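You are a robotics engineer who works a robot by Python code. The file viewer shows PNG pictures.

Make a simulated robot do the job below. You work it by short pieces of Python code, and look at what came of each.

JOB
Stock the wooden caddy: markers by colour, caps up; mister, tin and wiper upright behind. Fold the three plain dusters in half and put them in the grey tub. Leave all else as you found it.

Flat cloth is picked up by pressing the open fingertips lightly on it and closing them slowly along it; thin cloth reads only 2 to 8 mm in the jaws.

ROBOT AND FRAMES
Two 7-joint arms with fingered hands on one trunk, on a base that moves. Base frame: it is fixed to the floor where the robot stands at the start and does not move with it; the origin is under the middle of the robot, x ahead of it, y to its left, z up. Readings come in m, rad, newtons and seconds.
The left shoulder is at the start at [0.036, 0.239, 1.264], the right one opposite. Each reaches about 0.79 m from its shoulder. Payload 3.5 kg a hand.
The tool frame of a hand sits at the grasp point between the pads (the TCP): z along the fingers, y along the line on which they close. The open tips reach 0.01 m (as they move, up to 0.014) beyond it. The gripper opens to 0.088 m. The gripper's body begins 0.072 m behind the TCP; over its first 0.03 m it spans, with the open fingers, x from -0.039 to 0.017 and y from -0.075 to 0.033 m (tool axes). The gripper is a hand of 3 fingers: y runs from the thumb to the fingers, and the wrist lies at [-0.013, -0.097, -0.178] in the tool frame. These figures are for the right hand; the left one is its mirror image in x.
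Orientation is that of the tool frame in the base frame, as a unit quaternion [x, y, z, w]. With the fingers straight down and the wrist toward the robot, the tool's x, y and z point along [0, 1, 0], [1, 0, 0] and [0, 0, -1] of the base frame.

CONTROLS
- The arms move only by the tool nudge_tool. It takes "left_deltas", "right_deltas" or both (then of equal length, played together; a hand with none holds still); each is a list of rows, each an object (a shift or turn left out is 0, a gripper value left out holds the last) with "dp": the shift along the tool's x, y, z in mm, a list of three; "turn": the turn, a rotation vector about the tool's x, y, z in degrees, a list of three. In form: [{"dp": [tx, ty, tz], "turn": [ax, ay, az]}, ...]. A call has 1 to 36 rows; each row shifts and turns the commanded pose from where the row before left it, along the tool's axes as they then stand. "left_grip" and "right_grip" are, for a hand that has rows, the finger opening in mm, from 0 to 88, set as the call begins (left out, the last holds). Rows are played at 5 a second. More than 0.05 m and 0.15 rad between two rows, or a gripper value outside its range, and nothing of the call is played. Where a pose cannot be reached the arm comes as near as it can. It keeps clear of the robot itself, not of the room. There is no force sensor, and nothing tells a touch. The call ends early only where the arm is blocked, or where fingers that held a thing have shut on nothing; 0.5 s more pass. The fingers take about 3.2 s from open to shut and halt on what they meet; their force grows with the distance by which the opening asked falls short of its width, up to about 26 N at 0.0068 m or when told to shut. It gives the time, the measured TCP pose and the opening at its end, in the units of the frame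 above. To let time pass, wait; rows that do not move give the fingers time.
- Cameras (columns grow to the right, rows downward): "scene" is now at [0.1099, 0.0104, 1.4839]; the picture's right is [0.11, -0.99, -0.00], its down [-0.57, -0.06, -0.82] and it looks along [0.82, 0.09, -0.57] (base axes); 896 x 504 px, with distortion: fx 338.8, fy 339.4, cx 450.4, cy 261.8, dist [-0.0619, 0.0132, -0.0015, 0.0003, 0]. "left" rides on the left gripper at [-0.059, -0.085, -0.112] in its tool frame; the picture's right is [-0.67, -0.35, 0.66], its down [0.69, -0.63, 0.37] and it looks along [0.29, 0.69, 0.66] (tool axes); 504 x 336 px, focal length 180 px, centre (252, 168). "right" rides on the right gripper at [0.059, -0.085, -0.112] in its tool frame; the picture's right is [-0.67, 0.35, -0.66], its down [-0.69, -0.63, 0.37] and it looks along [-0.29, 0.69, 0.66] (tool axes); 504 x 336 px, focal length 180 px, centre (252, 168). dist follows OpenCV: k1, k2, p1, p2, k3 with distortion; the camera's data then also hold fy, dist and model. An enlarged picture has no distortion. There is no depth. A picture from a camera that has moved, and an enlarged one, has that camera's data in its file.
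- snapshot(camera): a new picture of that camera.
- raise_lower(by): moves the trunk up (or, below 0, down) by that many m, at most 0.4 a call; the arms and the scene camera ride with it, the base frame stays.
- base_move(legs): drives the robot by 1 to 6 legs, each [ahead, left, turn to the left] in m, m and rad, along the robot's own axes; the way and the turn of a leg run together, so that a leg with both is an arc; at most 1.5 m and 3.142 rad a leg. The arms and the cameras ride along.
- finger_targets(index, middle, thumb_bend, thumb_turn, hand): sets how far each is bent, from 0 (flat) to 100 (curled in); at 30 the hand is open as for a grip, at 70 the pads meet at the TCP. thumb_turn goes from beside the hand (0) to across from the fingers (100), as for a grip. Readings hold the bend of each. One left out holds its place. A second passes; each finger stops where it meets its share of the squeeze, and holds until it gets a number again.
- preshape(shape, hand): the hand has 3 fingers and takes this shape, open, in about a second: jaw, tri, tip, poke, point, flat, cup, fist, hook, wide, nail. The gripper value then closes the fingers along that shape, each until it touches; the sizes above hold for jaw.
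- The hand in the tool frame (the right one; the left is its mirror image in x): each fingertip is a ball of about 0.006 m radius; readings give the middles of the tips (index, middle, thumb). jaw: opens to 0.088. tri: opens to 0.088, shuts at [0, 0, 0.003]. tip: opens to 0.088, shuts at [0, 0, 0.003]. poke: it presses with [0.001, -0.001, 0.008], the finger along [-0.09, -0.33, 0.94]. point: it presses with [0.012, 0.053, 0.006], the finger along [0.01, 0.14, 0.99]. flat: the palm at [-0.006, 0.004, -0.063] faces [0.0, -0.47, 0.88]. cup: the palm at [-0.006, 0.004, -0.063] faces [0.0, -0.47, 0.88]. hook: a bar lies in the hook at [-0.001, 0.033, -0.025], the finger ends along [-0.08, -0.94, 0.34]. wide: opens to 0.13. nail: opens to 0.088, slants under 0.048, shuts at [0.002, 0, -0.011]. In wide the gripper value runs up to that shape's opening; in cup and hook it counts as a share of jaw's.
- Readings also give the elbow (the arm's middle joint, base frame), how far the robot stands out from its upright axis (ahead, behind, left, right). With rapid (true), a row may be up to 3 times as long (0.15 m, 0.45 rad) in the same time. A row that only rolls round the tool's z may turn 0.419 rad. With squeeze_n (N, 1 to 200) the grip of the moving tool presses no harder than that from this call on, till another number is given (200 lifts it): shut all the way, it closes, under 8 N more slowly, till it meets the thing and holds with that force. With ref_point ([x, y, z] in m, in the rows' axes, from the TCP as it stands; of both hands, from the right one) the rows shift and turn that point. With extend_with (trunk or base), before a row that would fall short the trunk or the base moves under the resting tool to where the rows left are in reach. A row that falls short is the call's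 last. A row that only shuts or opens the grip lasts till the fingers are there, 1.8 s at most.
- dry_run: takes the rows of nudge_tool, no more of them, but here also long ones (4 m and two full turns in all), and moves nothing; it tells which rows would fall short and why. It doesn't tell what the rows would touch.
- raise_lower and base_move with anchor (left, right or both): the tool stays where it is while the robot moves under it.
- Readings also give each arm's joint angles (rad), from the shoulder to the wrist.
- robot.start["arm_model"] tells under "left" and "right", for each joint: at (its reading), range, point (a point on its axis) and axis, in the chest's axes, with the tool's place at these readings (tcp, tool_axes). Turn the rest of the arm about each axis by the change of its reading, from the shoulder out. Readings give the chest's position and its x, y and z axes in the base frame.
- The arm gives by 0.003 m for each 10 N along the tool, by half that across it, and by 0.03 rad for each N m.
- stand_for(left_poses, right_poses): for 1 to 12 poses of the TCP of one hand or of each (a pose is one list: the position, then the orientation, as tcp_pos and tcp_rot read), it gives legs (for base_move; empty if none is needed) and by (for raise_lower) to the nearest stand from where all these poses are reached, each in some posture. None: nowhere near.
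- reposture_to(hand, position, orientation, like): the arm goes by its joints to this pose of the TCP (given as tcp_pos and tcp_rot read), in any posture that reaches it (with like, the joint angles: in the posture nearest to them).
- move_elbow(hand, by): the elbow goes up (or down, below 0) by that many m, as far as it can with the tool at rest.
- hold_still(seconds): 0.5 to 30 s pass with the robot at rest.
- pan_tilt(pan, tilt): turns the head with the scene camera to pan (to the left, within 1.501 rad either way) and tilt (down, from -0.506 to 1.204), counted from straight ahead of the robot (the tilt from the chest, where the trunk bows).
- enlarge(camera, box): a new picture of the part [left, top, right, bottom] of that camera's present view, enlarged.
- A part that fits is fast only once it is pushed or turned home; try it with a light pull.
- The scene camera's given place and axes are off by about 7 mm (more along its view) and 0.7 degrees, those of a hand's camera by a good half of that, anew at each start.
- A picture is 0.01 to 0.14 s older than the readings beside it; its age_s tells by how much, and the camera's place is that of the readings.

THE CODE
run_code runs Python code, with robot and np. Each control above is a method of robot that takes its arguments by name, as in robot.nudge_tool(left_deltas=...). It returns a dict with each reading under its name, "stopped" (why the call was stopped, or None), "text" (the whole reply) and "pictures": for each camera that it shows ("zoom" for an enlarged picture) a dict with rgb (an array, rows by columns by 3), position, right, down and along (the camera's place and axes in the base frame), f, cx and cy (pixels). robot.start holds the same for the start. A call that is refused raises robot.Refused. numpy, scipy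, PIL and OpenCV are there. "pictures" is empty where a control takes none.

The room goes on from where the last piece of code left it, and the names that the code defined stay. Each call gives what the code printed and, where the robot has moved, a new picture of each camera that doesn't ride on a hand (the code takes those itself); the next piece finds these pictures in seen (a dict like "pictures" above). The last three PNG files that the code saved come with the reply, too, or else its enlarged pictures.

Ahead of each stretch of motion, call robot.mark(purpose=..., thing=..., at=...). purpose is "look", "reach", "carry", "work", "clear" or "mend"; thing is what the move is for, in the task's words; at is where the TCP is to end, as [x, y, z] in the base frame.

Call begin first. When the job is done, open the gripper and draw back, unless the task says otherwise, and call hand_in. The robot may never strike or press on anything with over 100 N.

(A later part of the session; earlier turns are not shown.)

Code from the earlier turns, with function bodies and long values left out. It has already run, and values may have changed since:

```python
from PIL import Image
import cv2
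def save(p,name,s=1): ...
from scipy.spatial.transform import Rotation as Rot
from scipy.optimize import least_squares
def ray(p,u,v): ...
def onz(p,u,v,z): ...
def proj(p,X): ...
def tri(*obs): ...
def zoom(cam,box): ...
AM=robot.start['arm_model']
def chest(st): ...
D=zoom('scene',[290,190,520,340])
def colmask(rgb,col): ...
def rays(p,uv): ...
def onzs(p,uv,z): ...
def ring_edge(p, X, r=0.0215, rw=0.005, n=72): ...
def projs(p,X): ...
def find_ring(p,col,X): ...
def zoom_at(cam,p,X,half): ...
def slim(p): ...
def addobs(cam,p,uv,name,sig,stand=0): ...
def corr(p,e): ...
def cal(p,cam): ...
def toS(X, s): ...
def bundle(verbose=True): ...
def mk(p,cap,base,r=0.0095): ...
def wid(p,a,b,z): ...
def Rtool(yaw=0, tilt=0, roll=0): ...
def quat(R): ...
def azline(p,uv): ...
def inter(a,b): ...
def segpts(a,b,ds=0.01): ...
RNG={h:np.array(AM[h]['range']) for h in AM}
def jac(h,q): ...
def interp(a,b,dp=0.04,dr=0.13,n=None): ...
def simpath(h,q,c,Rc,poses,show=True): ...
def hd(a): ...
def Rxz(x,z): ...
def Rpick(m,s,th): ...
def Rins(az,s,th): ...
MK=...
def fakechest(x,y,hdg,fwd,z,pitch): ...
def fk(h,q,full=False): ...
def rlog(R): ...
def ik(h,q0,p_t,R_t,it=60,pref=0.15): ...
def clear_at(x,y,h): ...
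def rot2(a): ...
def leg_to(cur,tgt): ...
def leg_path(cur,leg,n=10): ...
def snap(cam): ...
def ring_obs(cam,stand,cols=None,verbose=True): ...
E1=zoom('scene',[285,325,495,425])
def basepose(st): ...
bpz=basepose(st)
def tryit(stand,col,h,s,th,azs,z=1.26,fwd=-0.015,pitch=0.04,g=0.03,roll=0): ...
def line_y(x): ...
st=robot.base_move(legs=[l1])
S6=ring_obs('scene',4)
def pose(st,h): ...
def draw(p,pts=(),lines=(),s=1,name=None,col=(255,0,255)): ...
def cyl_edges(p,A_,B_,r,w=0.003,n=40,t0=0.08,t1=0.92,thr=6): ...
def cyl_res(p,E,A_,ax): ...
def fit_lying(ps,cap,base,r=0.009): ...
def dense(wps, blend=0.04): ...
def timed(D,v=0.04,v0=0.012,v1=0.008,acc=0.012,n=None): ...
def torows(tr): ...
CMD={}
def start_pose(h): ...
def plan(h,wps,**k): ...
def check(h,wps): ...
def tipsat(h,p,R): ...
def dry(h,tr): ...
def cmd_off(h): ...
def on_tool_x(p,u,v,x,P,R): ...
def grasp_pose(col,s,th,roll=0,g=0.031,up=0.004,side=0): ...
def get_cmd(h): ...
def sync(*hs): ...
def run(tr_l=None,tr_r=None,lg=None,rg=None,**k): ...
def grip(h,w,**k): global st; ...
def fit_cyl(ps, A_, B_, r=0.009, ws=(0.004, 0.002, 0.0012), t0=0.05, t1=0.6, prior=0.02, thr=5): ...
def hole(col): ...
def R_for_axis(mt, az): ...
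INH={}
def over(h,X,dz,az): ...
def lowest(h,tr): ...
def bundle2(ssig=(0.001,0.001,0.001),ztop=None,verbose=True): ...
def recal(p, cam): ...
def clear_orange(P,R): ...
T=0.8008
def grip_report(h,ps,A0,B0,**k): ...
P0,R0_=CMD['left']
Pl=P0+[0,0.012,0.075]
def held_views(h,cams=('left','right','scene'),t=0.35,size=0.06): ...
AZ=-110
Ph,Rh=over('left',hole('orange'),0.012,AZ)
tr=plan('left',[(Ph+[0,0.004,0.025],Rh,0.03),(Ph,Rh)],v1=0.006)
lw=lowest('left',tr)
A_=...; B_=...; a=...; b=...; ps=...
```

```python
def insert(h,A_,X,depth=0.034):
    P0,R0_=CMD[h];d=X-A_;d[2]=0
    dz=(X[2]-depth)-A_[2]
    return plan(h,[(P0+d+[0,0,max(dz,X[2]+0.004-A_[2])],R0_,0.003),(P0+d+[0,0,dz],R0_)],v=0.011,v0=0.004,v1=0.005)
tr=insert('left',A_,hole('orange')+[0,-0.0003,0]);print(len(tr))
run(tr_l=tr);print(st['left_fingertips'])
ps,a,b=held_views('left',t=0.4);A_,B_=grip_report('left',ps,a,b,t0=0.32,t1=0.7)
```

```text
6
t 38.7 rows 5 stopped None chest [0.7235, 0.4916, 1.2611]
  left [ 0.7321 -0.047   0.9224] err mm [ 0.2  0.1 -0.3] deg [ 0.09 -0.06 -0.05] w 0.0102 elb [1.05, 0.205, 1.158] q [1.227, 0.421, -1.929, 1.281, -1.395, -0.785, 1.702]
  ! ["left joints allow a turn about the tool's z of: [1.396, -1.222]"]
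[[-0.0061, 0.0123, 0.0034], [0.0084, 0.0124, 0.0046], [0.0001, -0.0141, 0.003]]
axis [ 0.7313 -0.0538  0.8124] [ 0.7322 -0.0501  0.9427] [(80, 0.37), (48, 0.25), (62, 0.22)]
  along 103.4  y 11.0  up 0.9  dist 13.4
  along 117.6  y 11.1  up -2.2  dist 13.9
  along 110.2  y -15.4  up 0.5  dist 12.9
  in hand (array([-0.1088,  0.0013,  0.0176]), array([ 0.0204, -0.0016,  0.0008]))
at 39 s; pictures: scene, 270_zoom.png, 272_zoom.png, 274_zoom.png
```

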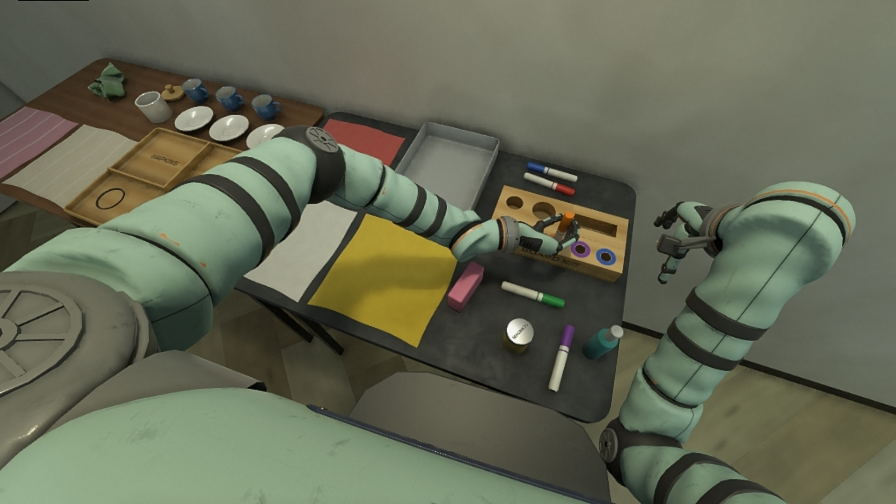

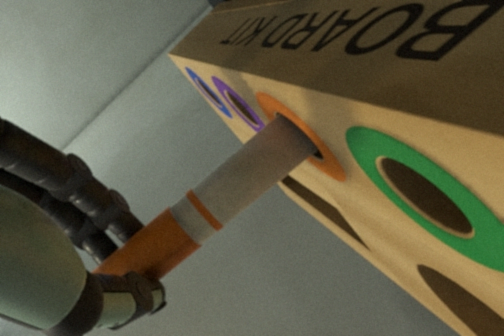

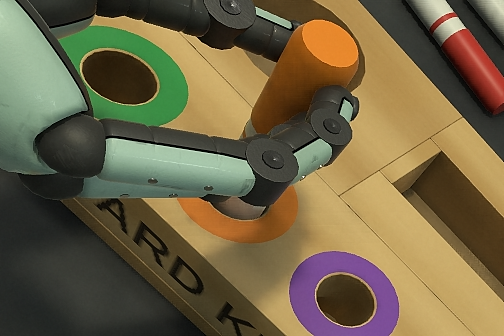

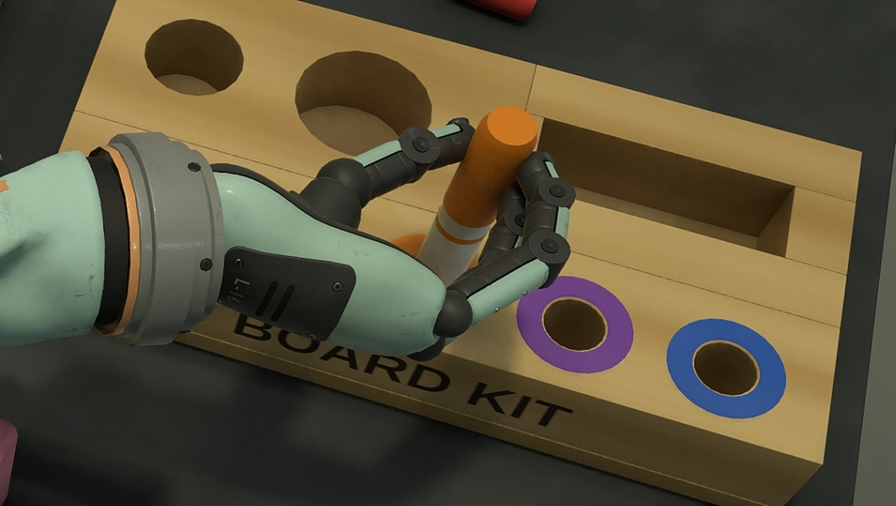

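```python
robot.mark(purpose='clear',thing='orange marker',at=list(CMD['left'][0]))
grip('left',34)
MK['red']=(np.array([0.7965,-0.2410,T+0.009]),178.4);MK['blue']=(np.array([0.801,-0.2845,T+0.009]),2.3)
Zm=cal(zoom('scene',[490,150,640,240]),'scene')
for col in('red','blue'):
    c0,a=MK[col];m=hd(a);r=fit_lying([Zm],c0+m*0.065,c0-m*0.065);print(col,r);MK[col]=(r[0],r[1])
Pr,Rr=grasp_pose('red',-1,6,0,g=0.042,up=0.0025);Pb,Rb=grasp_pose('blue',1,6,8,g=0.042,up=0.0025)
P0,R0_=CMD['left']
trl=plan('left',[(P0-R0_[:,2]*0.035+[0,0,0.05],R0_,0.03),(np.array([0.98,-0.13,1.0]),Rb)])
trr=plan('right',[(np.array([0.70,-0.19,1.01]),Rr)],n=len(trl)-1)
print(len(trl),len(trr))
if dry('left',trl) and dry('right',trr):
    robot.mark(purpose='reach',thing='red marker and blue marker',at=[0.70,-0.19,1.01])
    run(tr_l=trl,tr_r=trr,lg=30,rg=30)
```

```text
grip left t 40.1 stopped None w 0.0317 tips [[-0.0055, 0.0227, 0.0045], [0.0094, 0.023, 0.0032], [-0.0001, -0.023, 0.003]] off [ 0.4 -0.1 -0.1]
red (array([ 0.7965, -0.2424,  0.8098]), np.float64(178.39526230191325), np.float64(0.008304438760095205), np.float64(0.00020199701301497341), np.float64(0.13))
blue (array([ 0.801 , -0.2845,  0.8098]), np.float64(2.405058317711858), np.float64(0.008978452410466466), np.float64(0.00012423395362739544), np.float64(0.12999999999999995))
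23 23
t 45.6 rows 22 stopped None chest [0.7244, 0.4903, 1.261]
  left [ 0.9799 -0.1298  0.9996] err mm [-0.1  0.2 -0.4] deg [-0.25  0.03  0.1 ] w 0.0317 elb [1.137, 0.223, 1.28] q [1.491, 0.84, -1.714, 1.377, 1.091, -0.656, 1.445]
  right [ 0.6993 -0.19    1.0098] err mm [-0.7  0.  -0.2] deg [ 0.08 -0.08  0.  ] w 0.0291 elb [0.527, 0.147, 1.107] q [0.967, 0.204, -0.239, 1.136, 0.656, -1.623, 1.112]
  ! ["left joints allow a turn about the tool's z of: [0.175, -1.571]", "right joints allow a turn about the tool's z of: [0.873, -1.222]"]
at 46 s; pictures: scene, 277_zoom.png
```

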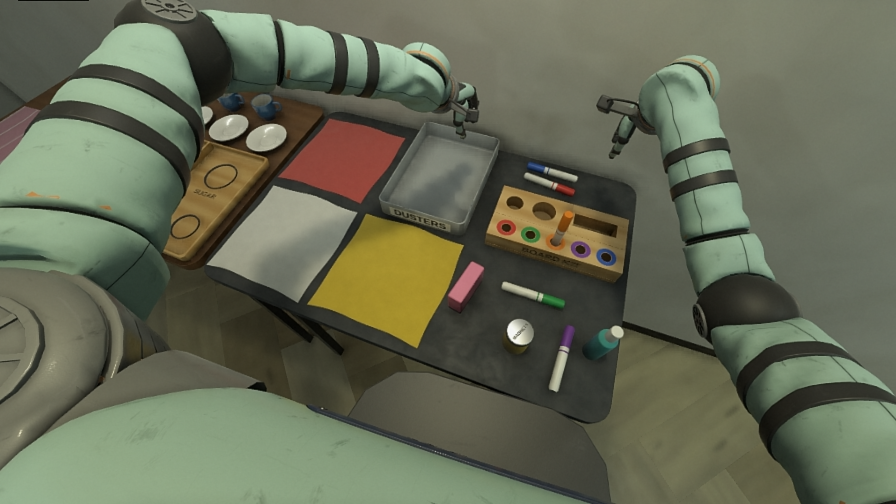

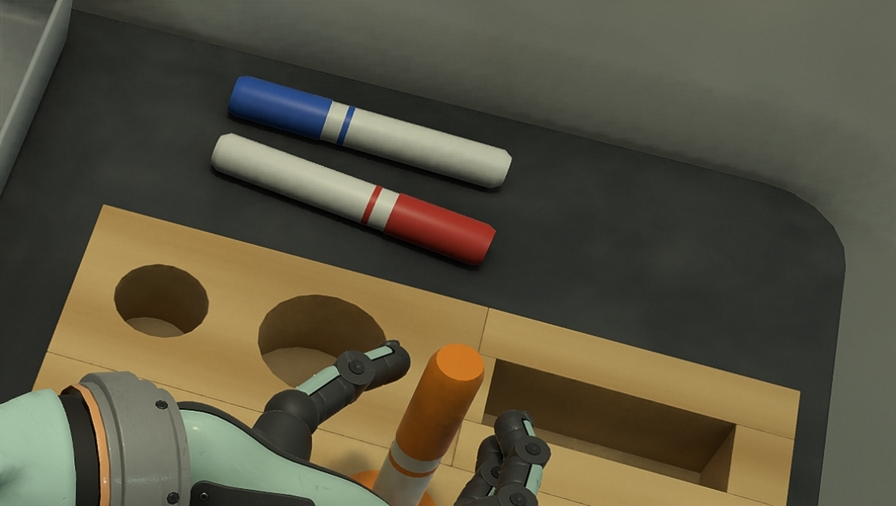

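```python
Pr,Rr=grasp_pose('red',-1,6,0,g=0.042,up=0.0025);Pb,Rb=grasp_pose('blue',1,6,8,g=0.042,up=0.0025)
print(check('left',[(Pb,Rb)])['text'].split('\n')[0]);print(check('right',[(Pr,Rr)])['text'].split('\n')[0])
def show():
    c,Rc=chest(st);print('t',st['time'],st['stopped'],'chest',c,'pitch %.3f'%np.arcsin(-Rc[2,0]),'out',st['stands out'],'travel',st['trunk travel left (down, up)'])
    for h in('left','right'): print(' ',h,st[h+'_tcp_pos'],'elb',st[h+'_elbow'],'q',st[h+'_joint angles'])
robot.mark(purpose='reach',thing='red marker',at=list(Pr))
st=robot.move_elbow(hand='right',by=0.15);show()
st=robot.raise_lower(by=-0.15,anchor='both');show()
```

```text
left hand would fall short: row 1 (row 1: the arm is stretched; short by 0.143 m and 0.0 rad; the last pose is in reach with the trunk moved by -0.25 m; with extend_with the robot looks for a place from which the rows are in reach)
right hand would fall short: row 1 (row 1: the arm is stretched; short by 0.093 m and 0.0 rad; the last pose is in reach with the trunk moved by -0.2 m; with extend_with the robot looks for a place from which the rows are in reach)
t 47.4 None chest [0.7244 0.4902 1.2605] pitch 0.043 out [0.7, 0.25, 0.44, 0.39] travel [-0.336, 0.119]
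  left [0.9799, -0.1298, 0.9996] elb [1.137, 0.223, 1.28] q [1.492, 0.84, -1.714, 1.379, 1.093, -0.656, 1.445]
  right [0.699, -0.1904, 1.0102] elb [0.464, 0.098, 1.264] q [1.48, 0.656, -1.539, 1.157, 1.363, -1.061, 1.566]
t 50.2 None chest [0.7311 0.4458 1.1089] pitch 0.192 out [0.7, 0.25, 0.48, 0.43] travel [-0.186, 0.269]
  left [0.9798, -0.1296, 1.0009] elb [1.175, 0.223, 1.216] q [1.934, 1.134, -1.672, 1.703, 1.45, -0.932, 1.405]
  right [0.6991, -0.1895, 1.0112] elb [0.429, 0.07, 1.194] q [1.859, 0.927, -1.442, 1.48, 1.646, -1.408, 1.679]
at 50 s; pictures: scene
```

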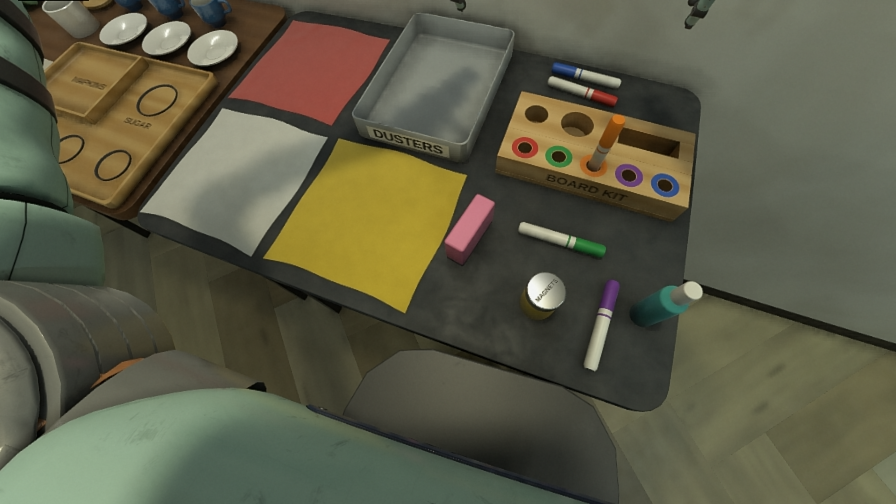

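```python
BP=np.array([0.7279,0.4767,-1.4155])
def torobot(p,BP):
    Rz=Rot.from_euler('z',BP[2]).as_matrix();q=dict(p);q['position']=Rz.T@(p['position']-[BP[0],BP[1],0])
    for k in('right','down','along'): q[k]=Rz.T@p[k]
    return q
Zp=cal(zoom('scene',[330,310,650,490]),'scene');save(Zp,'a.png')
def plate(p,a,b,BP):
    q=torobot(p,BP);o,d1=ray(q,*a);_,d2=ray(q,*b)
    return o+d1*(0.0775-o[1])/d1[1],o+d2*(-0.0775-o[1])/d2[1]
print(plate(cal(S6,'scene'),(430,374),(552,408),BP),plate(cal(seen['scene'],'scene'),(435,351),(567,386),BP))
print('table edge ahead',[(rot2(-BP[2])@(np.array(e)-BP[:2])).round(3) for e in[(0.60,0.252),(0.87,0.279)]])
```

```text
(array([0.1633, 0.0775, 0.9901]), array([ 0.1626, -0.0775,  1.0101])) (array([0.1964, 0.0775, 0.825 ]), array([ 0.1936, -0.0775,  0.8889]))
table edge ahead [array([ 0.202, -0.161]), array([0.217, 0.11 ])]
at 50 s; pictures: a.png
```

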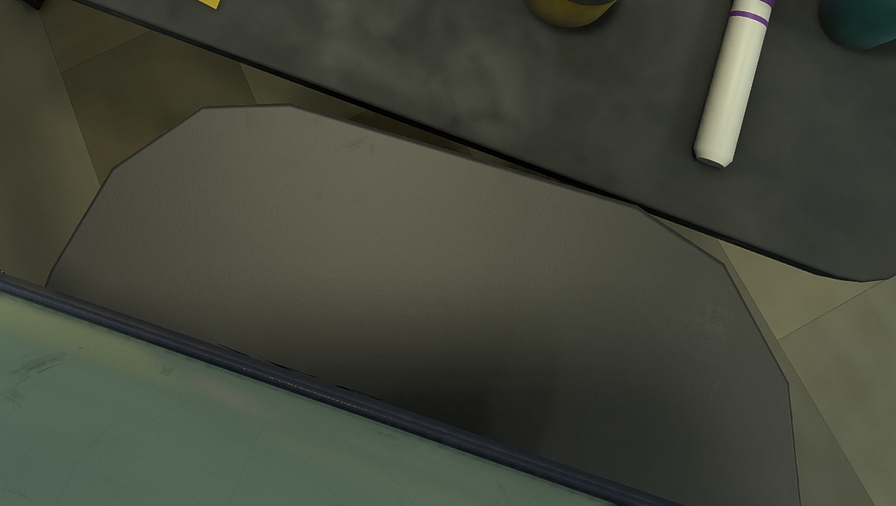

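```python
E1r=torobot(cal(E1,'scene'),bpz);Dc=cal(D,'scene')
base_pts=np.array([tri((Dc,*a),(E1r,*b))[0] for a,b in [((464,465),(349,313)),((577,438),(485,233)),((675,470),(620,235))]]);print(base_pts)
S6r=torobot(cal(S6,'scene'),BP);Zpr=torobot(Zp,BP)
def fitplate():
    uv0=[(E1r,349,313),(E1r,485,233),(E1r,620,235)];uv0b=[(Dc,464,465),(Dc,577,438),(Dc,675,470)];uv0c=[(S6r,552,408),(S6r,583,428)]
    uv1=[(112,169),(203,106),(291,103),(638,206),(724,264),(789,383)]
    def res(x):
        xy=x[:6].reshape(3,2);pl=np.array([[*xy[i],0] for i in range(3)]+[[xy[i,0],-xy[i,1],0] for i in(2,1,0)])
        X0=(pl-[0.16,0,0])@Rot.from_euler('y',x[7]).as_matrix().T+[0.16,0,x[6]]
        X1=(pl-[0.16,0,0])@Rot.from_euler('y',x[10]).as_matrix().T+[x[8],0,x[9]]
        r=[]
        for i in range(3): r+=list(proj(E1r,X0[i])-uv0[i][1:])+list(proj(Dc,X0[i])-uv0b[i][1:])
        for i in range(2): r+=list(proj(S6r,X0[3+i])-uv0c[i][1:])
        for i in range(6): r+=list(proj(Zpr,X1[i])-uv1[i])
        res.X=(X0,X1);return np.array(r)
    f=least_squares(res,[0.118,0.146,0.15,0.114,0.163,0.0775,1.0,0,0.19,0.87,0.1]);res(f.x);print(f.x,np.abs(f.fun).max());print(res.X[0][:3],'\n',res.X[1][:3])
fitplate()
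for h,P_,R_ in[('left',Pb,Rb),('right',Pr,Rr)]: print(check(h,[(P_,R_)])['text'].split('\n')[0])
```

```text
[[0.1194 0.1502 0.9917]
 [0.1517 0.1172 1.001 ]
 [0.1657 0.0795 0.9856]]
[0.1113 0.139  0.1475 0.1132 0.1601 0.0764 1.0146 0.4073 0.194  0.8703 0.2111] 3.8259307098759905
[[0.1153 0.139  1.0339]
 [0.1485 0.1132 1.0196]
 [0.1601 0.0764 1.0146]] 
 [[0.1463 0.139  0.8805]
 [0.1817 0.1132 0.8729]
 [0.194  0.0764 0.8703]]
left hand would fall short: row 1 (row 1: the arm is stretched; short by 0.026 m and 0.0 rad; the last pose is in reach with the trunk moved by -0.1 m; with extend_with the robot looks for a place from which the rows are in reach)
every row is in reach
at 50 s; pictures: scene
```

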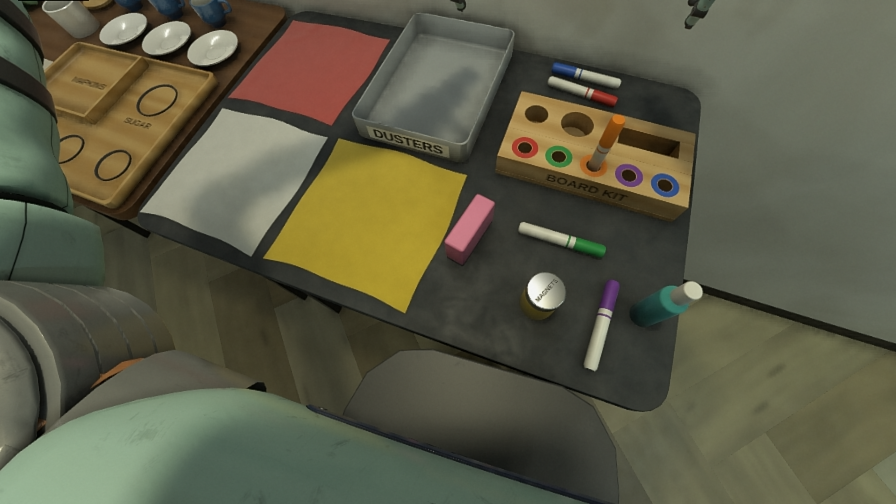

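```python
import re
for th,roll,g in[(6,8,0.042),(6,12,0.042),(10,12,0.046),(6,15,0.046),(12,15,0.046)]:
    t=check('left',[grasp_pose('blue',1,th,roll,g=g,up=0.0025)])['text'].split('\n')[0];print(th,roll,g,re.findall(r'short by [0-9.]+',t) or t)
c,Rc=chest(st)
print(c+Rc@AM['left']['point'][1],c+Rc@AM['right']['point'][1])
simpath('right',st['right_joint angles'],c,Rc,[(Pr+[0,0,0.08],Rr),(Pr,Rr),(Pr+[0,0,0.16],Rr),(hole('red')+[0,0,0.13],Rins(-70,-1,6)),(hole('red')+[0,0,0.07],Rins(-70,-1,6))]);
```

```text
6 8 0.042 ['short by 0.026']
6 12 0.042 ['short by 0.015']
10 12 0.046 ['short by 0.012']
6 15 0.046 ['short by 0.006']
12 15 0.046 ['short by 0.004']
[0.9747 0.4323 1.1054] [0.5006 0.3652 1.1028]
  q [ 1.69  0.57 -1.48  1.01  1.44 -1.16  1.53] err 0.000 marg 0.97 elb [0.52 0.05 1.11] wr [ 0.73 -0.14  1.07]
  q [ 1.57  0.47 -1.52  0.89  1.32 -1.01  1.51] err 0.000 marg 0.85 elb [0.53 0.05 1.07] wr [ 0.73 -0.14  0.99]
  q [ 1.8   0.62 -1.42  1.03  1.58 -1.31  1.5 ] err 0.000 marg 0.92 elb [0.51 0.05 1.16] wr [ 0.73 -0.14  1.15]
  q [ 1.94  0.77 -2.03  2.12 -0.22 -1.14  1.18] err 0.000 marg 0.39 elb [0.47 0.06 1.19] wr [0.69 0.09 1.01]
  q [ 1.8   0.69 -2.06  2.02 -0.32 -1.2   1.22] err 0.000 marg 0.44 elb [0.48 0.05 1.14] wr [0.69 0.09 0.95]
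at 50 s; pictures: scene
```

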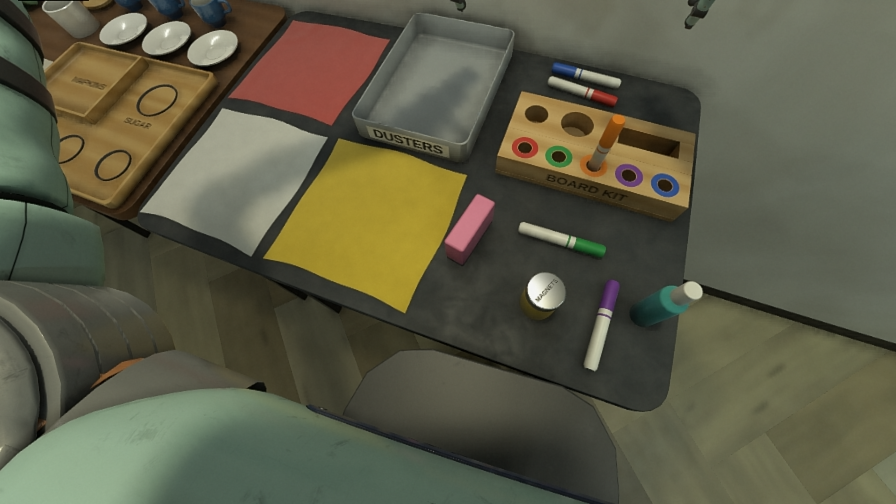

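```python
HS=np.array([(0.005,0.016,0.003,.006),(0.006,0.025,-0.011,.008),(0.007,0.031,-0.03,.008),(0.008,0.027,-0.048,.008),(0.008,0.022,-0.067,.011),
(-0.009,0.016,0.003,.006),(-0.01,0.028,-0.012,.008),(-0.011,0.04,-0.033,.008),(-0.012,0.032,-0.05,.009),(-0.013,0.022,-0.069,.011),
(0,-0.017,0.003,.006),(0,-0.03,-0.012,.009),(-0.002,-0.03,-0.037,.011),(0,-0.028,-0.06,.017),(-0.005,0,-0.08,.025),(-0.008,-0.025,-0.10,.028),(-0.012,-0.048,-0.125,.04),
(-0.013,-0.07,-0.15,.047),(-0.013,-0.097,-0.178,.058),(0.064,-0.097,-0.124,.02),(0.035,-0.08,-0.125,.012)])
HN=['itip','iDIP','iPIP','iP1','iMCP','mtip','mDIP','mPIP','mP1','mMCP','ttip','tIP','tMCP','thenar','palm','palm2','flange','neck','wrist','cam','brk']
OPENW=np.array([1,.65,.25,.1,0,1,.65,.25,.1,0,-1,-.5,-.12,0,0,0,0,0,0,0,0])
def d_cyl(X,c,r,z1):
    a=np.linalg.norm(X[:,:2]-c[:2],axis=1)-r;b=X[:,2]-z1
    return np.where((a>0)&(b>0),np.hypot(a,b),np.maximum(a,b))
def d_box(X,c,ang,hx,hy,z1):
    q=np.abs((X[:,:2]-c[:2])@rot2(ang))-[hx,hy];q=np.c_[q,X[:,2]-z1]
    return np.linalg.norm(np.maximum(q,0),axis=1)+np.minimum(q.max(1),0)
def d_seg(X,a,b,r):
    t=np.clip((X-a)@(b-a)/((b-a)@(b-a)),0,1);return np.linalg.norm(X-a-t[:,None]*(b-a),axis=1)-r
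TOP=T+0.0455;CA=0.089
OB={'table':lambda X:d_box(X,np.array([1.0,-0.008]),0.094,0.45,0.298,T),'wall':lambda X:X[:,1]-(-0.338+0.094*(X[:,0]-0.8)),
'caddy':lambda X:d_box(X,np.array([0.7365,-0.0965]),CA,0.145,0.072,TOP),'mister':lambda X:d_cyl(X,np.array([0.597,0.128]),0.017,0.92),'tin':lambda X:d_cyl(X,np.array([0.73,0.172]),0.025,0.87),
'wiper':lambda X:d_box(X,np.array([0.865,0.12]),np.radians(83),0.046,0.015,0.853),'tub':lambda X:d_box(X,np.array([1.05,-0.135]),0.094,0.11,0.152,0.855),
'm_orange':lambda X:d_cyl(X,hole('orange'),0.012,0.939)}
def clearance(h,tr,w=0.02,held=False,skip=(),q0=None,top=4,arm=True,fing=True):
    hs=HS.copy();hs[:,1]+=OPENW*(w-0.02)/2
    if h=='left': hs[:,0]*=-1
    c,Rc=chest(st);q=np.array(q0 if q0 is not None else st[h+'_joint angles']);best={};qerr=0;mm=9
    for i,(p,R) in enumerate(tr):
        X=p+hs[:,:3]@R.T;r=list(hs[:,3]);nm=list(HN)
        if not fing: X=X[12:];r=r[12:];nm=nm[12:]
        if arm:
            q,ep,er,P=ik(h,q,Rc.T@(p-c),Rc.T@R,20,pref=0.05);qerr=max(qerr,ep+er/4);P=P@Rc.T+c;mm=min(mm,np.min(np.minimum(q-RNG[h][:,0],RNG[h][:,1]-q)))
            X=np.vstack([X]+[P[5]+(P[3]-P[5])*t for t in(.2,.4,.6,.8,1)]+[P[3]+(P[1]-P[3])*t for t in(.25,.5)]);r+=[.052]*4+[.06,.055,.055];nm+=['fore']*4+['elbow','upper','upper']
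        if held:
            a,b=INH[h];X=np.vstack([X]+[p+R@(a+(b-a)*t) for t in(0.07,0.3,0.55,0.93)]);r+=[.009]*4;nm+=['held']*4
        for k,f in OB.items():
            if k in skip: continue
            d=f(X)-np.array(r);j=d.argmin()
            if k not in best or d[j]<best[k][0]: best[k]=(d[j],nm[j],i)
    print(h,'rows',len(tr)-1,'ikerr %.3f marg %.2f'%(qerr,mm),[(k,round(v[0]*1000),v[1],v[2]) for k,v in sorted(best.items(),key=lambda kv:kv[1][0])[:top]])
    return q
sync()
tr=plan('right',[(Pr+[0,0.004,0.075],Rr,0.04),(Pr+[0,0,0.025],Rr)])
clearance('right',tr+[(Pr,Rr)],0.03)
if dry('right',tr):
    run(tr_r=tr)
    c0,a=MK['red'];m=hd(a);Zr=cal(zoom_at('right',cal(snap('right'),'right'),c0,75),'right');Zs=cal(zoom('scene',[530,45,660,125]),'scene')
    print(fit_lying([Zr],c0+m*0.065,c0-m*0.065),fit_lying([Zr,Zm],c0+m*0.065,c0-m*0.065),MK['red'])
    draw(Zr,[],[(c0+m*0.065,c0-m*0.065)],2,'a.png')
```

```text
left cmd-meas mm [ 0.2 -0.3 -1.3] deg [ 0.26 -0.09 -0.09]
right cmd-meas mm [ 0.4 -1.3 -1.3] deg [-0.1   0.04 -0.13]
right rows 9 ikerr 0.000 marg 0.85 [('table', 2, 'mtip', 9), ('caddy', 32, 'tMCP', 9), ('m_orange', 35, 'fore', 9), ('wall', 54, 'mPIP', 8)]
t 52.2 rows 8 stopped None chest [0.7316, 0.4454, 1.1088]
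  right [ 0.7549 -0.2413  0.8369] err mm [ 0.4 -0.  -0.4] deg [0.19 0.04 0.12] w 0.0291 elb [0.522, 0.052, 1.083] q [1.597, 0.522, -1.471, 0.962, 1.339, -1.087, 1.531]
  ! ["right joints allow a turn about the tool's z of: [0.698, -1.047]"]
(array([ 0.7965, -0.2412,  0.8098]), np.float64(177.98797145845154), np.float64(0.008930132669948906), np.float64(9.599133783462152e-05), np.float64(0.13)) (array([ 0.7965, -0.2409,  0.8105]), np.float64(178.33739359837975), np.float64(0.00888639515669326), np.float64(0.00022530575456386395), np.float64(0.1299999999999999)) (array([ 0.7965, -0.2424,  0.8098]), np.float64(178.39526230191325))
at 52 s; pictures: scene, a.png
```

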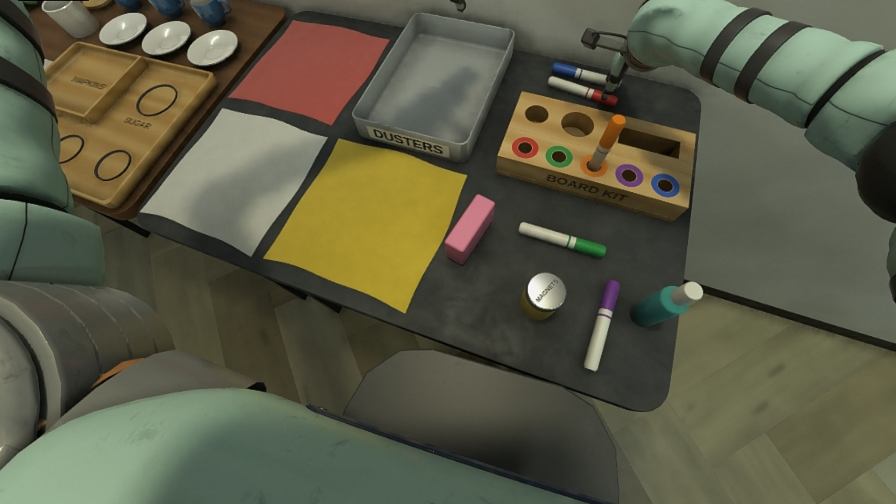

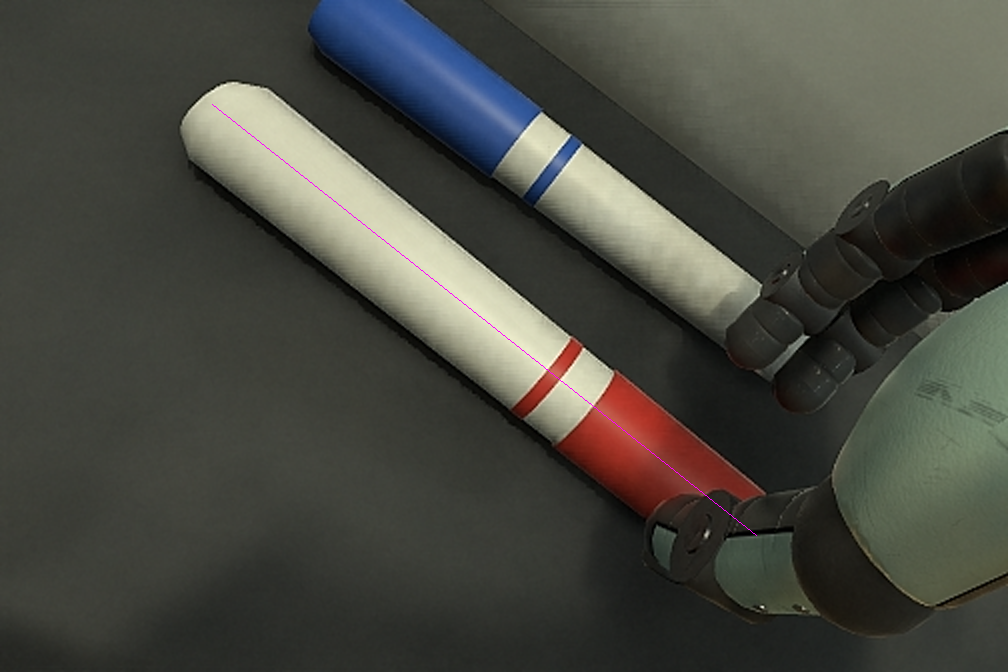

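```python
MK['red']=(np.array([0.7965,-0.2412,T+0.009]),178.2)
Pr,Rr=grasp_pose('red',-1,6,0,g=0.042,up=0.0028,side=0.0008)
run(tr_r=plan('right',[(Pr,Rr)],v=0.012,v1=0.004))
if np.linalg.norm(pose(st,'right')[0]-Pr)<0.002:
    grip('right',0,squeeze_n=10)
    c0,a=MK['red'];m=hd(a)
    ps=[cal(zoom_at('right',cal(snap('right'),'right'),c0,75),'right'),cal(zoom('scene',[530,45,660,125]),'scene'),cal(zoom_at('left',cal(snap('left'),'left'),c0,40),'left')]
    A_,B_=grip_report('right',ps,c0-m*0.065,c0+m*0.065,prior=0.1)
```

```text
t 53.3 rows 3 stopped None chest [0.7318, 0.4441, 1.1058]
  right [ 0.7545 -0.241   0.8127] err mm [ 0.  -0.3  0.1] deg [0.08 0.04 0.31] w 0.0291 elb [0.526, 0.052, 1.073] q [1.587, 0.503, -1.522, 0.939, 1.319, -1.03, 1.543]
  ! ["right joints allow a turn about the tool's z of: [0.524, -1.047]"]
grip right t 54.7 stopped None w 0.0141 tips [[0.0048, 0.0142, 0.0035], [-0.0095, 0.0148, 0.0028], [-0.0001, -0.0127, 0.0028]] off [ 0.1 -0.   0.3]
axis [ 0.8615 -0.243   0.8092] [ 0.7315 -0.2398  0.8088] [(80, 0.06), (80, 0.05), (80, 0.18)]
  along 101.8  y 14.7  up 1.1  dist 14.6
  along 116.1  y 15.3  up 0.3  dist 15.1
  along 106.7  y -12.2  up 1.3  dist 12.4
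  in hand (array([ 0.1059, -0.0005,  0.0148]), array([-0.0234, -0.0003,  0.0017]))
at 55 s; pictures: scene, 318_zoom.png, 319_zoom.png, 321_zoom.png
```

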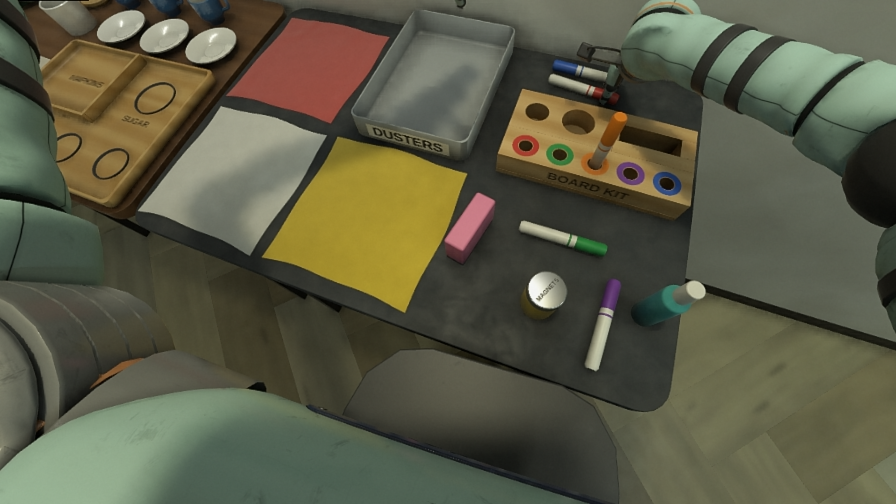

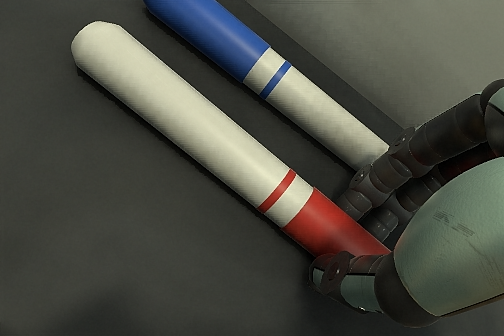

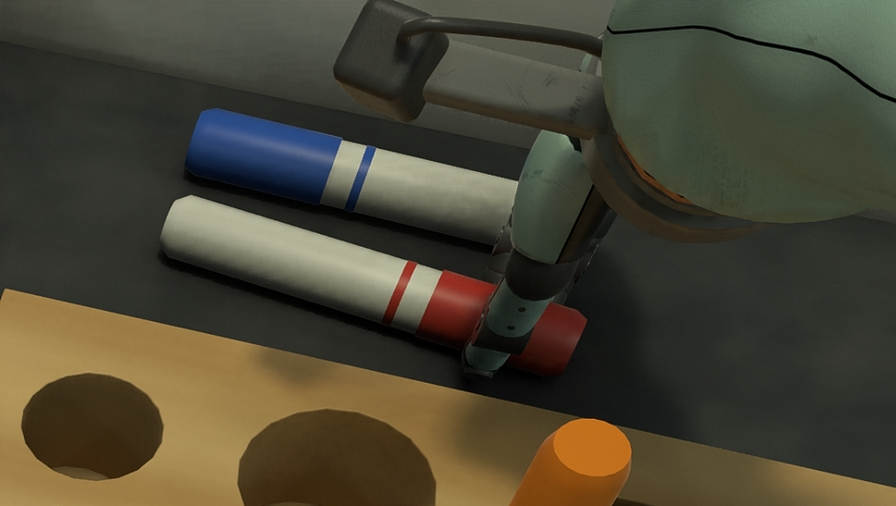

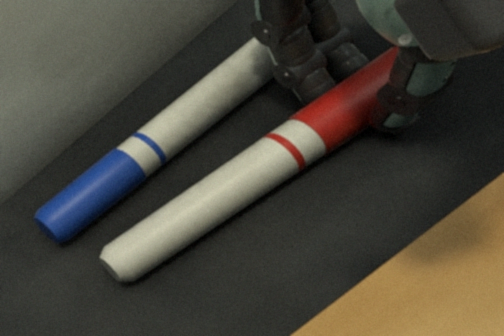

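```python
T=0.8003;TOP=T+0.0455;bundle2((0.0003,)*3,TOP,False)
AZ=-75
Ph,Rh=over('right',hole('red'),0.012,AZ);P0,R0_=CMD['right']
tr=plan('right',[(P0+[0.005,0.01,0.12],R0_,0.06),(Ph+[0,-0.005,0.05],Rh,0.035),(Ph,Rh)],v0=0.006,v1=0.006)
clearance('right',tr[2:]+[(Ph-[0,0,0.046],Rh)],held=False);clearance('right',tr[2:],held=True)
print(np.array([p for p,R in tr[::3]]))
```

```text
right rows 24 ikerr 0.000 marg 0.34 [('caddy', 33, 'tIP', 0), ('table', 34, 'mtip', 0), ('tin', 34, 'wrist', 24), ('mister', 36, 'wrist', 24)]
right rows 23 ikerr 0.000 marg 0.34 [('caddy', 12, 'held', 23), ('table', 30, 'held', 0), ('m_orange', 53, 'wrist', 0), ('wall', 58, 'mPIP', 0)]
[[ 0.7545 -0.2407  0.8126]
 [ 0.7572 -0.2353  0.8764]
 [ 0.7696 -0.2072  0.9429]
 [ 0.783  -0.1761  0.9565]
 [ 0.7964 -0.1451  0.9701]
 [ 0.8098 -0.114   0.9837]
 [ 0.8232 -0.0829  0.9973]
 [ 0.8362 -0.0528  1.0105]
 [ 0.8403 -0.039   0.9722]]
at 55 s; pictures: none, as the robot has not moved
```

```python
def at_hole(h,col,cams=('left','right','scene')):
    print(st[h+'_fingertips'])
    ps,a,b=held_views(h,cams,t=0.2);A_,B_=grip_report(h,ps,a,b,prior=0.08)
    print('tip-hole',((A_-hole(col))*1000).round(1),'axis',((B_-A_)/0.13).round(3))
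    ims=[]
    for p in ps:
        cir=lambda c,r:[c+r*hd(a) for a in range(0,360,20)]
        im=draw(p,cir(A_,0.0065)+cir(hole(col),0.0112),[],1);ims.append(cv2.resize(im,(504,int(504*im.shape[0]/im.shape[1]))))
    Hh=max(i.shape[0] for i in ims);Image.fromarray(np.hstack([np.pad(i,((0,Hh-i.shape[0]),(0,0),(0,0))) for i in ims])).save('o.png')
    return A_,B_
if dry('right',tr):
    robot.mark(purpose='carry',thing='red marker',at=list(Ph-[0,0,0.046]))
    run(tr_r=tr);A_,B_=at_hole('right','red')
```

```text
t 60.1 rows 25 stopped None chest [0.7316, 0.4449, 1.1059]
  right [ 0.8407 -0.0373  0.9646] err mm [ 0.4  0.9 -0.1] deg [0.32 0.08 0.08] w 0.0141 elb [0.49, 0.057, 1.186] q [1.95, 0.716, -2.032, 2.15, -0.054, -1.325, 1.185]
  ! ["right joints allow a turn about the tool's z of: [2.793, -1.047]"]
[[0.0052, 0.0131, 0.0032], [-0.0093, 0.0132, 0.0027], [0.0009, -0.0147, 0.0031]]
axis [ 0.8426 -0.0459  0.8576] [ 0.8408 -0.0415  0.9877] [(78, 0.12), (25, 0.19)]
  along 101.6  y 13.7  up 2.5  dist 14.2
  along 116.0  y 13.8  up 1.0  dist 14.1
  along 106.0  y -14.1  up 2.0  dist 14.0
  in hand (array([ 0.1055, -0.0006,  0.0201]), array([-0.0234, -0.0009,  0.0016]))
tip-hole [ 1.6 -3.7 11.8] axis [-0.014  0.034  1.001]
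at 60 s; pictures: scene, o.png
```

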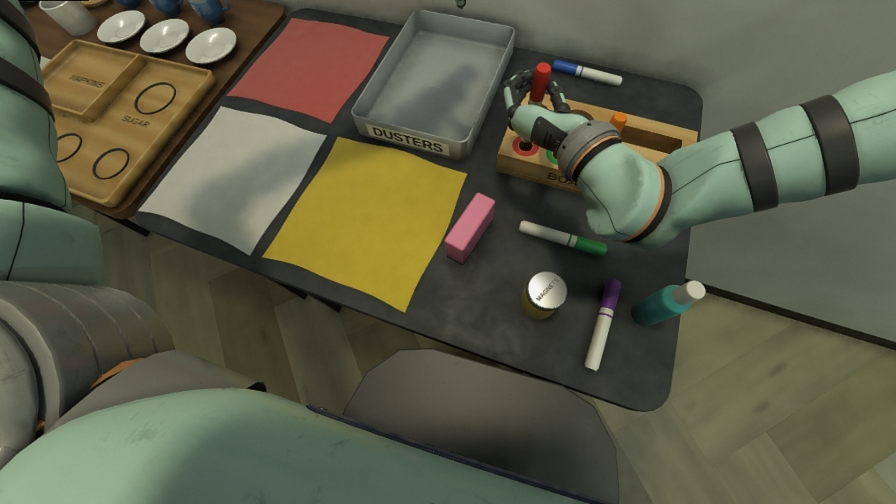

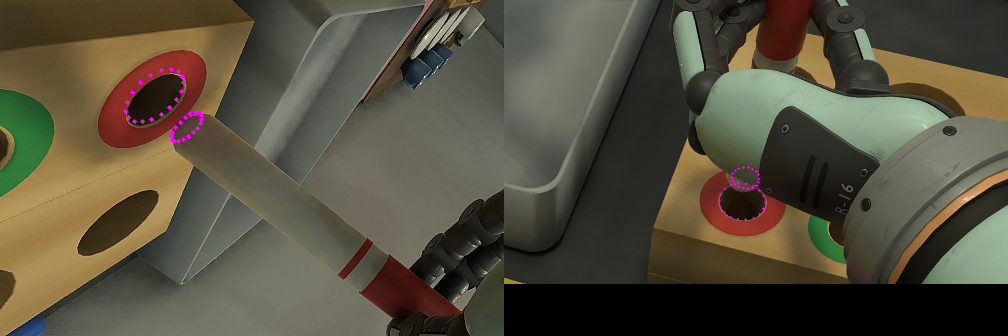

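```python
def ring3d(p,X):
    # centre of the ring in 3D from one picture, its radius (21 mm) known
    X=np.array(X,float)
    for it in range(2):
        r=ring_edge(p,X,r=0.021,rw=0.004)
        if r is None: return None
        X=p['position']+(r[0]-p['position'])*RR/r[1]
    return X,r[2],round(r[3]*1000,2)
RR=0.0211
ps,a,b=held_views('right',('right','scene'),t=0.15)
print('right only',fit_cyl(ps[:1],a,b,prior=0.02))
print('ring',ring3d(ps[0],hole('red')),hole('red'),[ring_edge(p,hole('red'),r=0.021,rw=0.004) for p in ps])
big=cal(zoom_at('right',cal(snap('right'),'right'),a-[0,0,0.005],35),'right');big2=cal(zoom_at('scene',cal(snap('scene'),'scene'),a,42),'scene')
cir=lambda c,r:[c+r*hd(a_) for a_ in range(0,360,20)]
draw(big,cir(a,0.0065)+cir(a+(b-a)*0.025,0.009)+cir(hole('red'),0.0112),[],2,'a.png');draw(big2,cir(a,0.0065)+cir(hole('red'),0.0112),[],1,'b.png');
```

```text
right only (array([ 0.8416, -0.0452,  0.8575]), array([ 0.8471, -0.0464,  0.9879]), [(79, 0.09)])
ring (array([ 0.8393, -0.0434,  0.8481]), np.int64(52), np.float64(0.45)) [ 0.8411 -0.0422  0.8458] [(array([ 0.8428, -0.0461,  0.8458]), np.float64(0.021538377811735385), np.int64(56), np.float64(0.0005416737020237006)), (array([ 0.841 , -0.043 ,  0.8458]), np.float64(0.02110759526383765), np.int64(26), np.float64(0.00026710016158967555))]
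at 60 s; pictures: a.png, b.png
```

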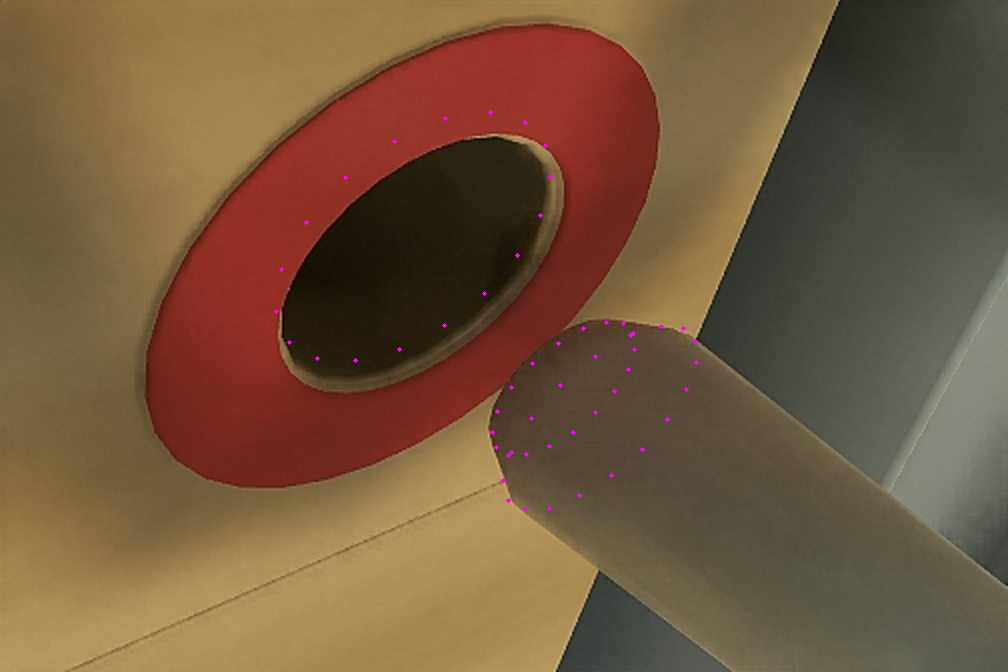

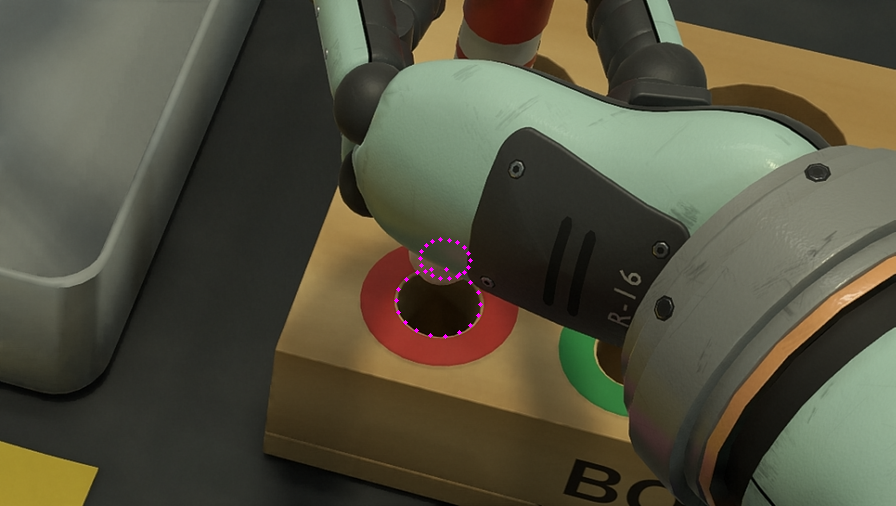

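```python
tr=insert('right',A_,A_*[1,1,0]+[-0.0021,0.0024,TOP])
run(tr_r=tr);print(st['right_fingertips'])
ps,a,b=held_views('right',('right','scene'),t=0.4);A_,B_=grip_report('right',ps,a,b,t0=0.32,t1=0.7)
```

```text
t 61.5 rows 5 stopped None chest [0.7316, 0.4452, 1.1068]
  right [ 0.8382 -0.0353  0.9194] err mm [-0.   0.5  0.5] deg [-0.11 -0.21  0.07] w 0.0147 elb [0.496, 0.051, 1.146] q [1.826, 0.658, -2.059, 2.079, -0.145, -1.382, 1.213]
  ! ["right joints allow a turn about the tool's z of: [2.618, -1.047]"]
[[0.0056, 0.0127, 0.0028], [-0.0088, 0.0139, 0.0037], [0.0003, -0.0136, 0.0043]]
axis [ 0.8406 -0.0466  0.8125] [ 0.8369 -0.0373  0.9425] [(79, 0.24), (63, 0.17)]
  along 101.4  y 13.8  up 1.6  dist 14.3
  along 115.4  y 15.0  up -1.8  dist 15.6
  along 106.4  y -12.5  up -0.8  dist 12.1
  in hand (array([ 0.1052, -0.0011,  0.022 ]), array([-0.0231, -0.0016, -0.0006]))
at 61 s; pictures: scene, 341_zoom.png, 343_zoom.png
```

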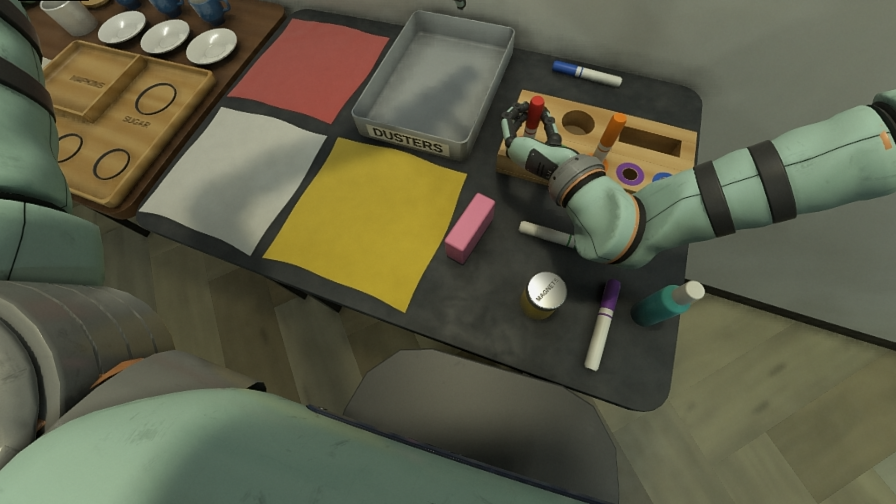

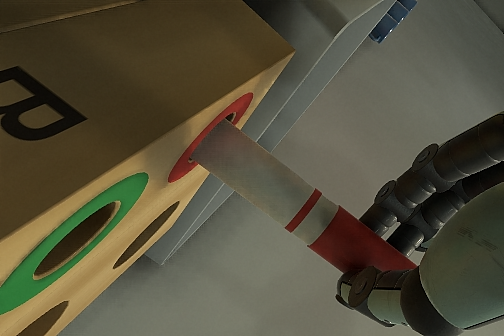

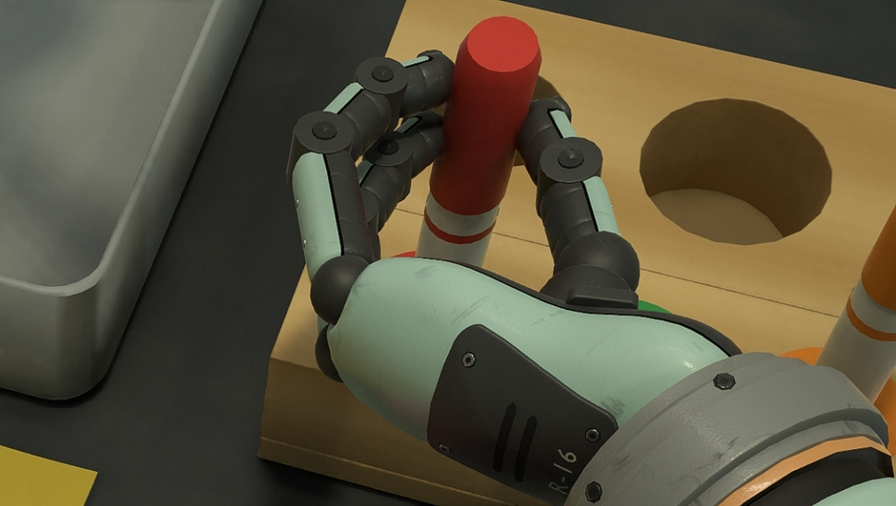

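```python
robot.mark(purpose='clear',thing='red marker',at=list(CMD['right'][0]))
grip('right',31)
OB['m_red']=lambda X:d_cyl(X,hole('red'),0.012,0.939)
OB['mister']=lambda X:np.minimum(d_cyl(X,np.array([0.598,0.128]),0.017,0.892),d_cyl(X,np.array([0.598,0.128]),0.011,0.92))
MK['green']=(np.array([0.7362,0.0655,T+0.009]),-175.0)
Pg,Rg=grasp_pose('green',-1,3,0,g=0.044,up=0.0022,side=0.0005)
P0,R0_=CMD['right']
tr=plan('right',[(P0-R0_[:,2]*0.035+[0,0,0.045],R0_,0.03),(Pg+[0,0,0.11],Rg,0.05),(Pg+[0,0,0.025],Rg)])
q=clearance('right',tr[1:]+[(Pg,Rg)],0.03,top=6);print(q)
INH_=INH['right'];INH['right']=(np.array([0.108,0,0.012]),np.array([-0.021,0,0.002]))
for az in(-85,-90,-95,-100):
    Ph,Rh=over('right',hole('green'),-0.034,az);clearance('right',interp((Pg+[0,0,0.1],Rg),(Ph+[0,0,0.07],Rh))+interp((Ph+[0,0,0.07],Rh),(Ph,Rh)),0.03,q0=q,top=5)
```

```text
grip right t 62.8 stopped None w 0.0301 tips [[0.0048, 0.0214, 0.0032], [-0.0104, 0.0206, 0.0029], [0.0, -0.0217, 0.0026]] off [-0.   0.8  0.3]
right rows 23 ikerr 0.000 marg 0.05 [('table', 2, 'mtip', 23), ('m_red', 5, 'mtip', 0), ('mister', 6, 'fore', 23), ('tin', 29, 'cam', 4), ('caddy', 40, 'mPIP', 23), ('m_orange', 52, 'tIP', 0)]
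[ 0.8297  0.7317 -0.9843  2.3475  1.0984 -2.218   2.242 ]
right rows 18 ikerr 0.000 marg 0.07 [('m_orange', 6, 'tIP', 18), ('m_red', 7, 'mDIP', 18), ('mister', 12, 'fore', 18), ('tin', 33, 'wrist', 18), ('table', 46, 'cam', 18)]
right rows 17 ikerr 0.000 marg 0.07 [('m_red', 5, 'mDIP', 17), ('m_orange', 9, 'tIP', 17), ('mister', 18, 'fore', 17), ('tin', 25, 'wrist', 17), ('table', 46, 'cam', 17)]
right rows 17 ikerr 0.000 marg 0.07 [('m_red', 3, 'mDIP', 17), ('m_orange', 12, 'tIP', 17), ('tin', 20, 'wrist', 17), ('mister', 28, 'fore', 17), ('table', 46, 'cam', 17)]
right rows 16 ikerr 0.000 marg 0.08 [('m_red', 1, 'mDIP', 16), ('m_orange', 15, 'tIP', 16), ('tin', 19, 'wrist', 16), ('mister', 41, 'fore', 16), ('table', 46, 'cam', 16)]
at 63 s; pictures: scene
```

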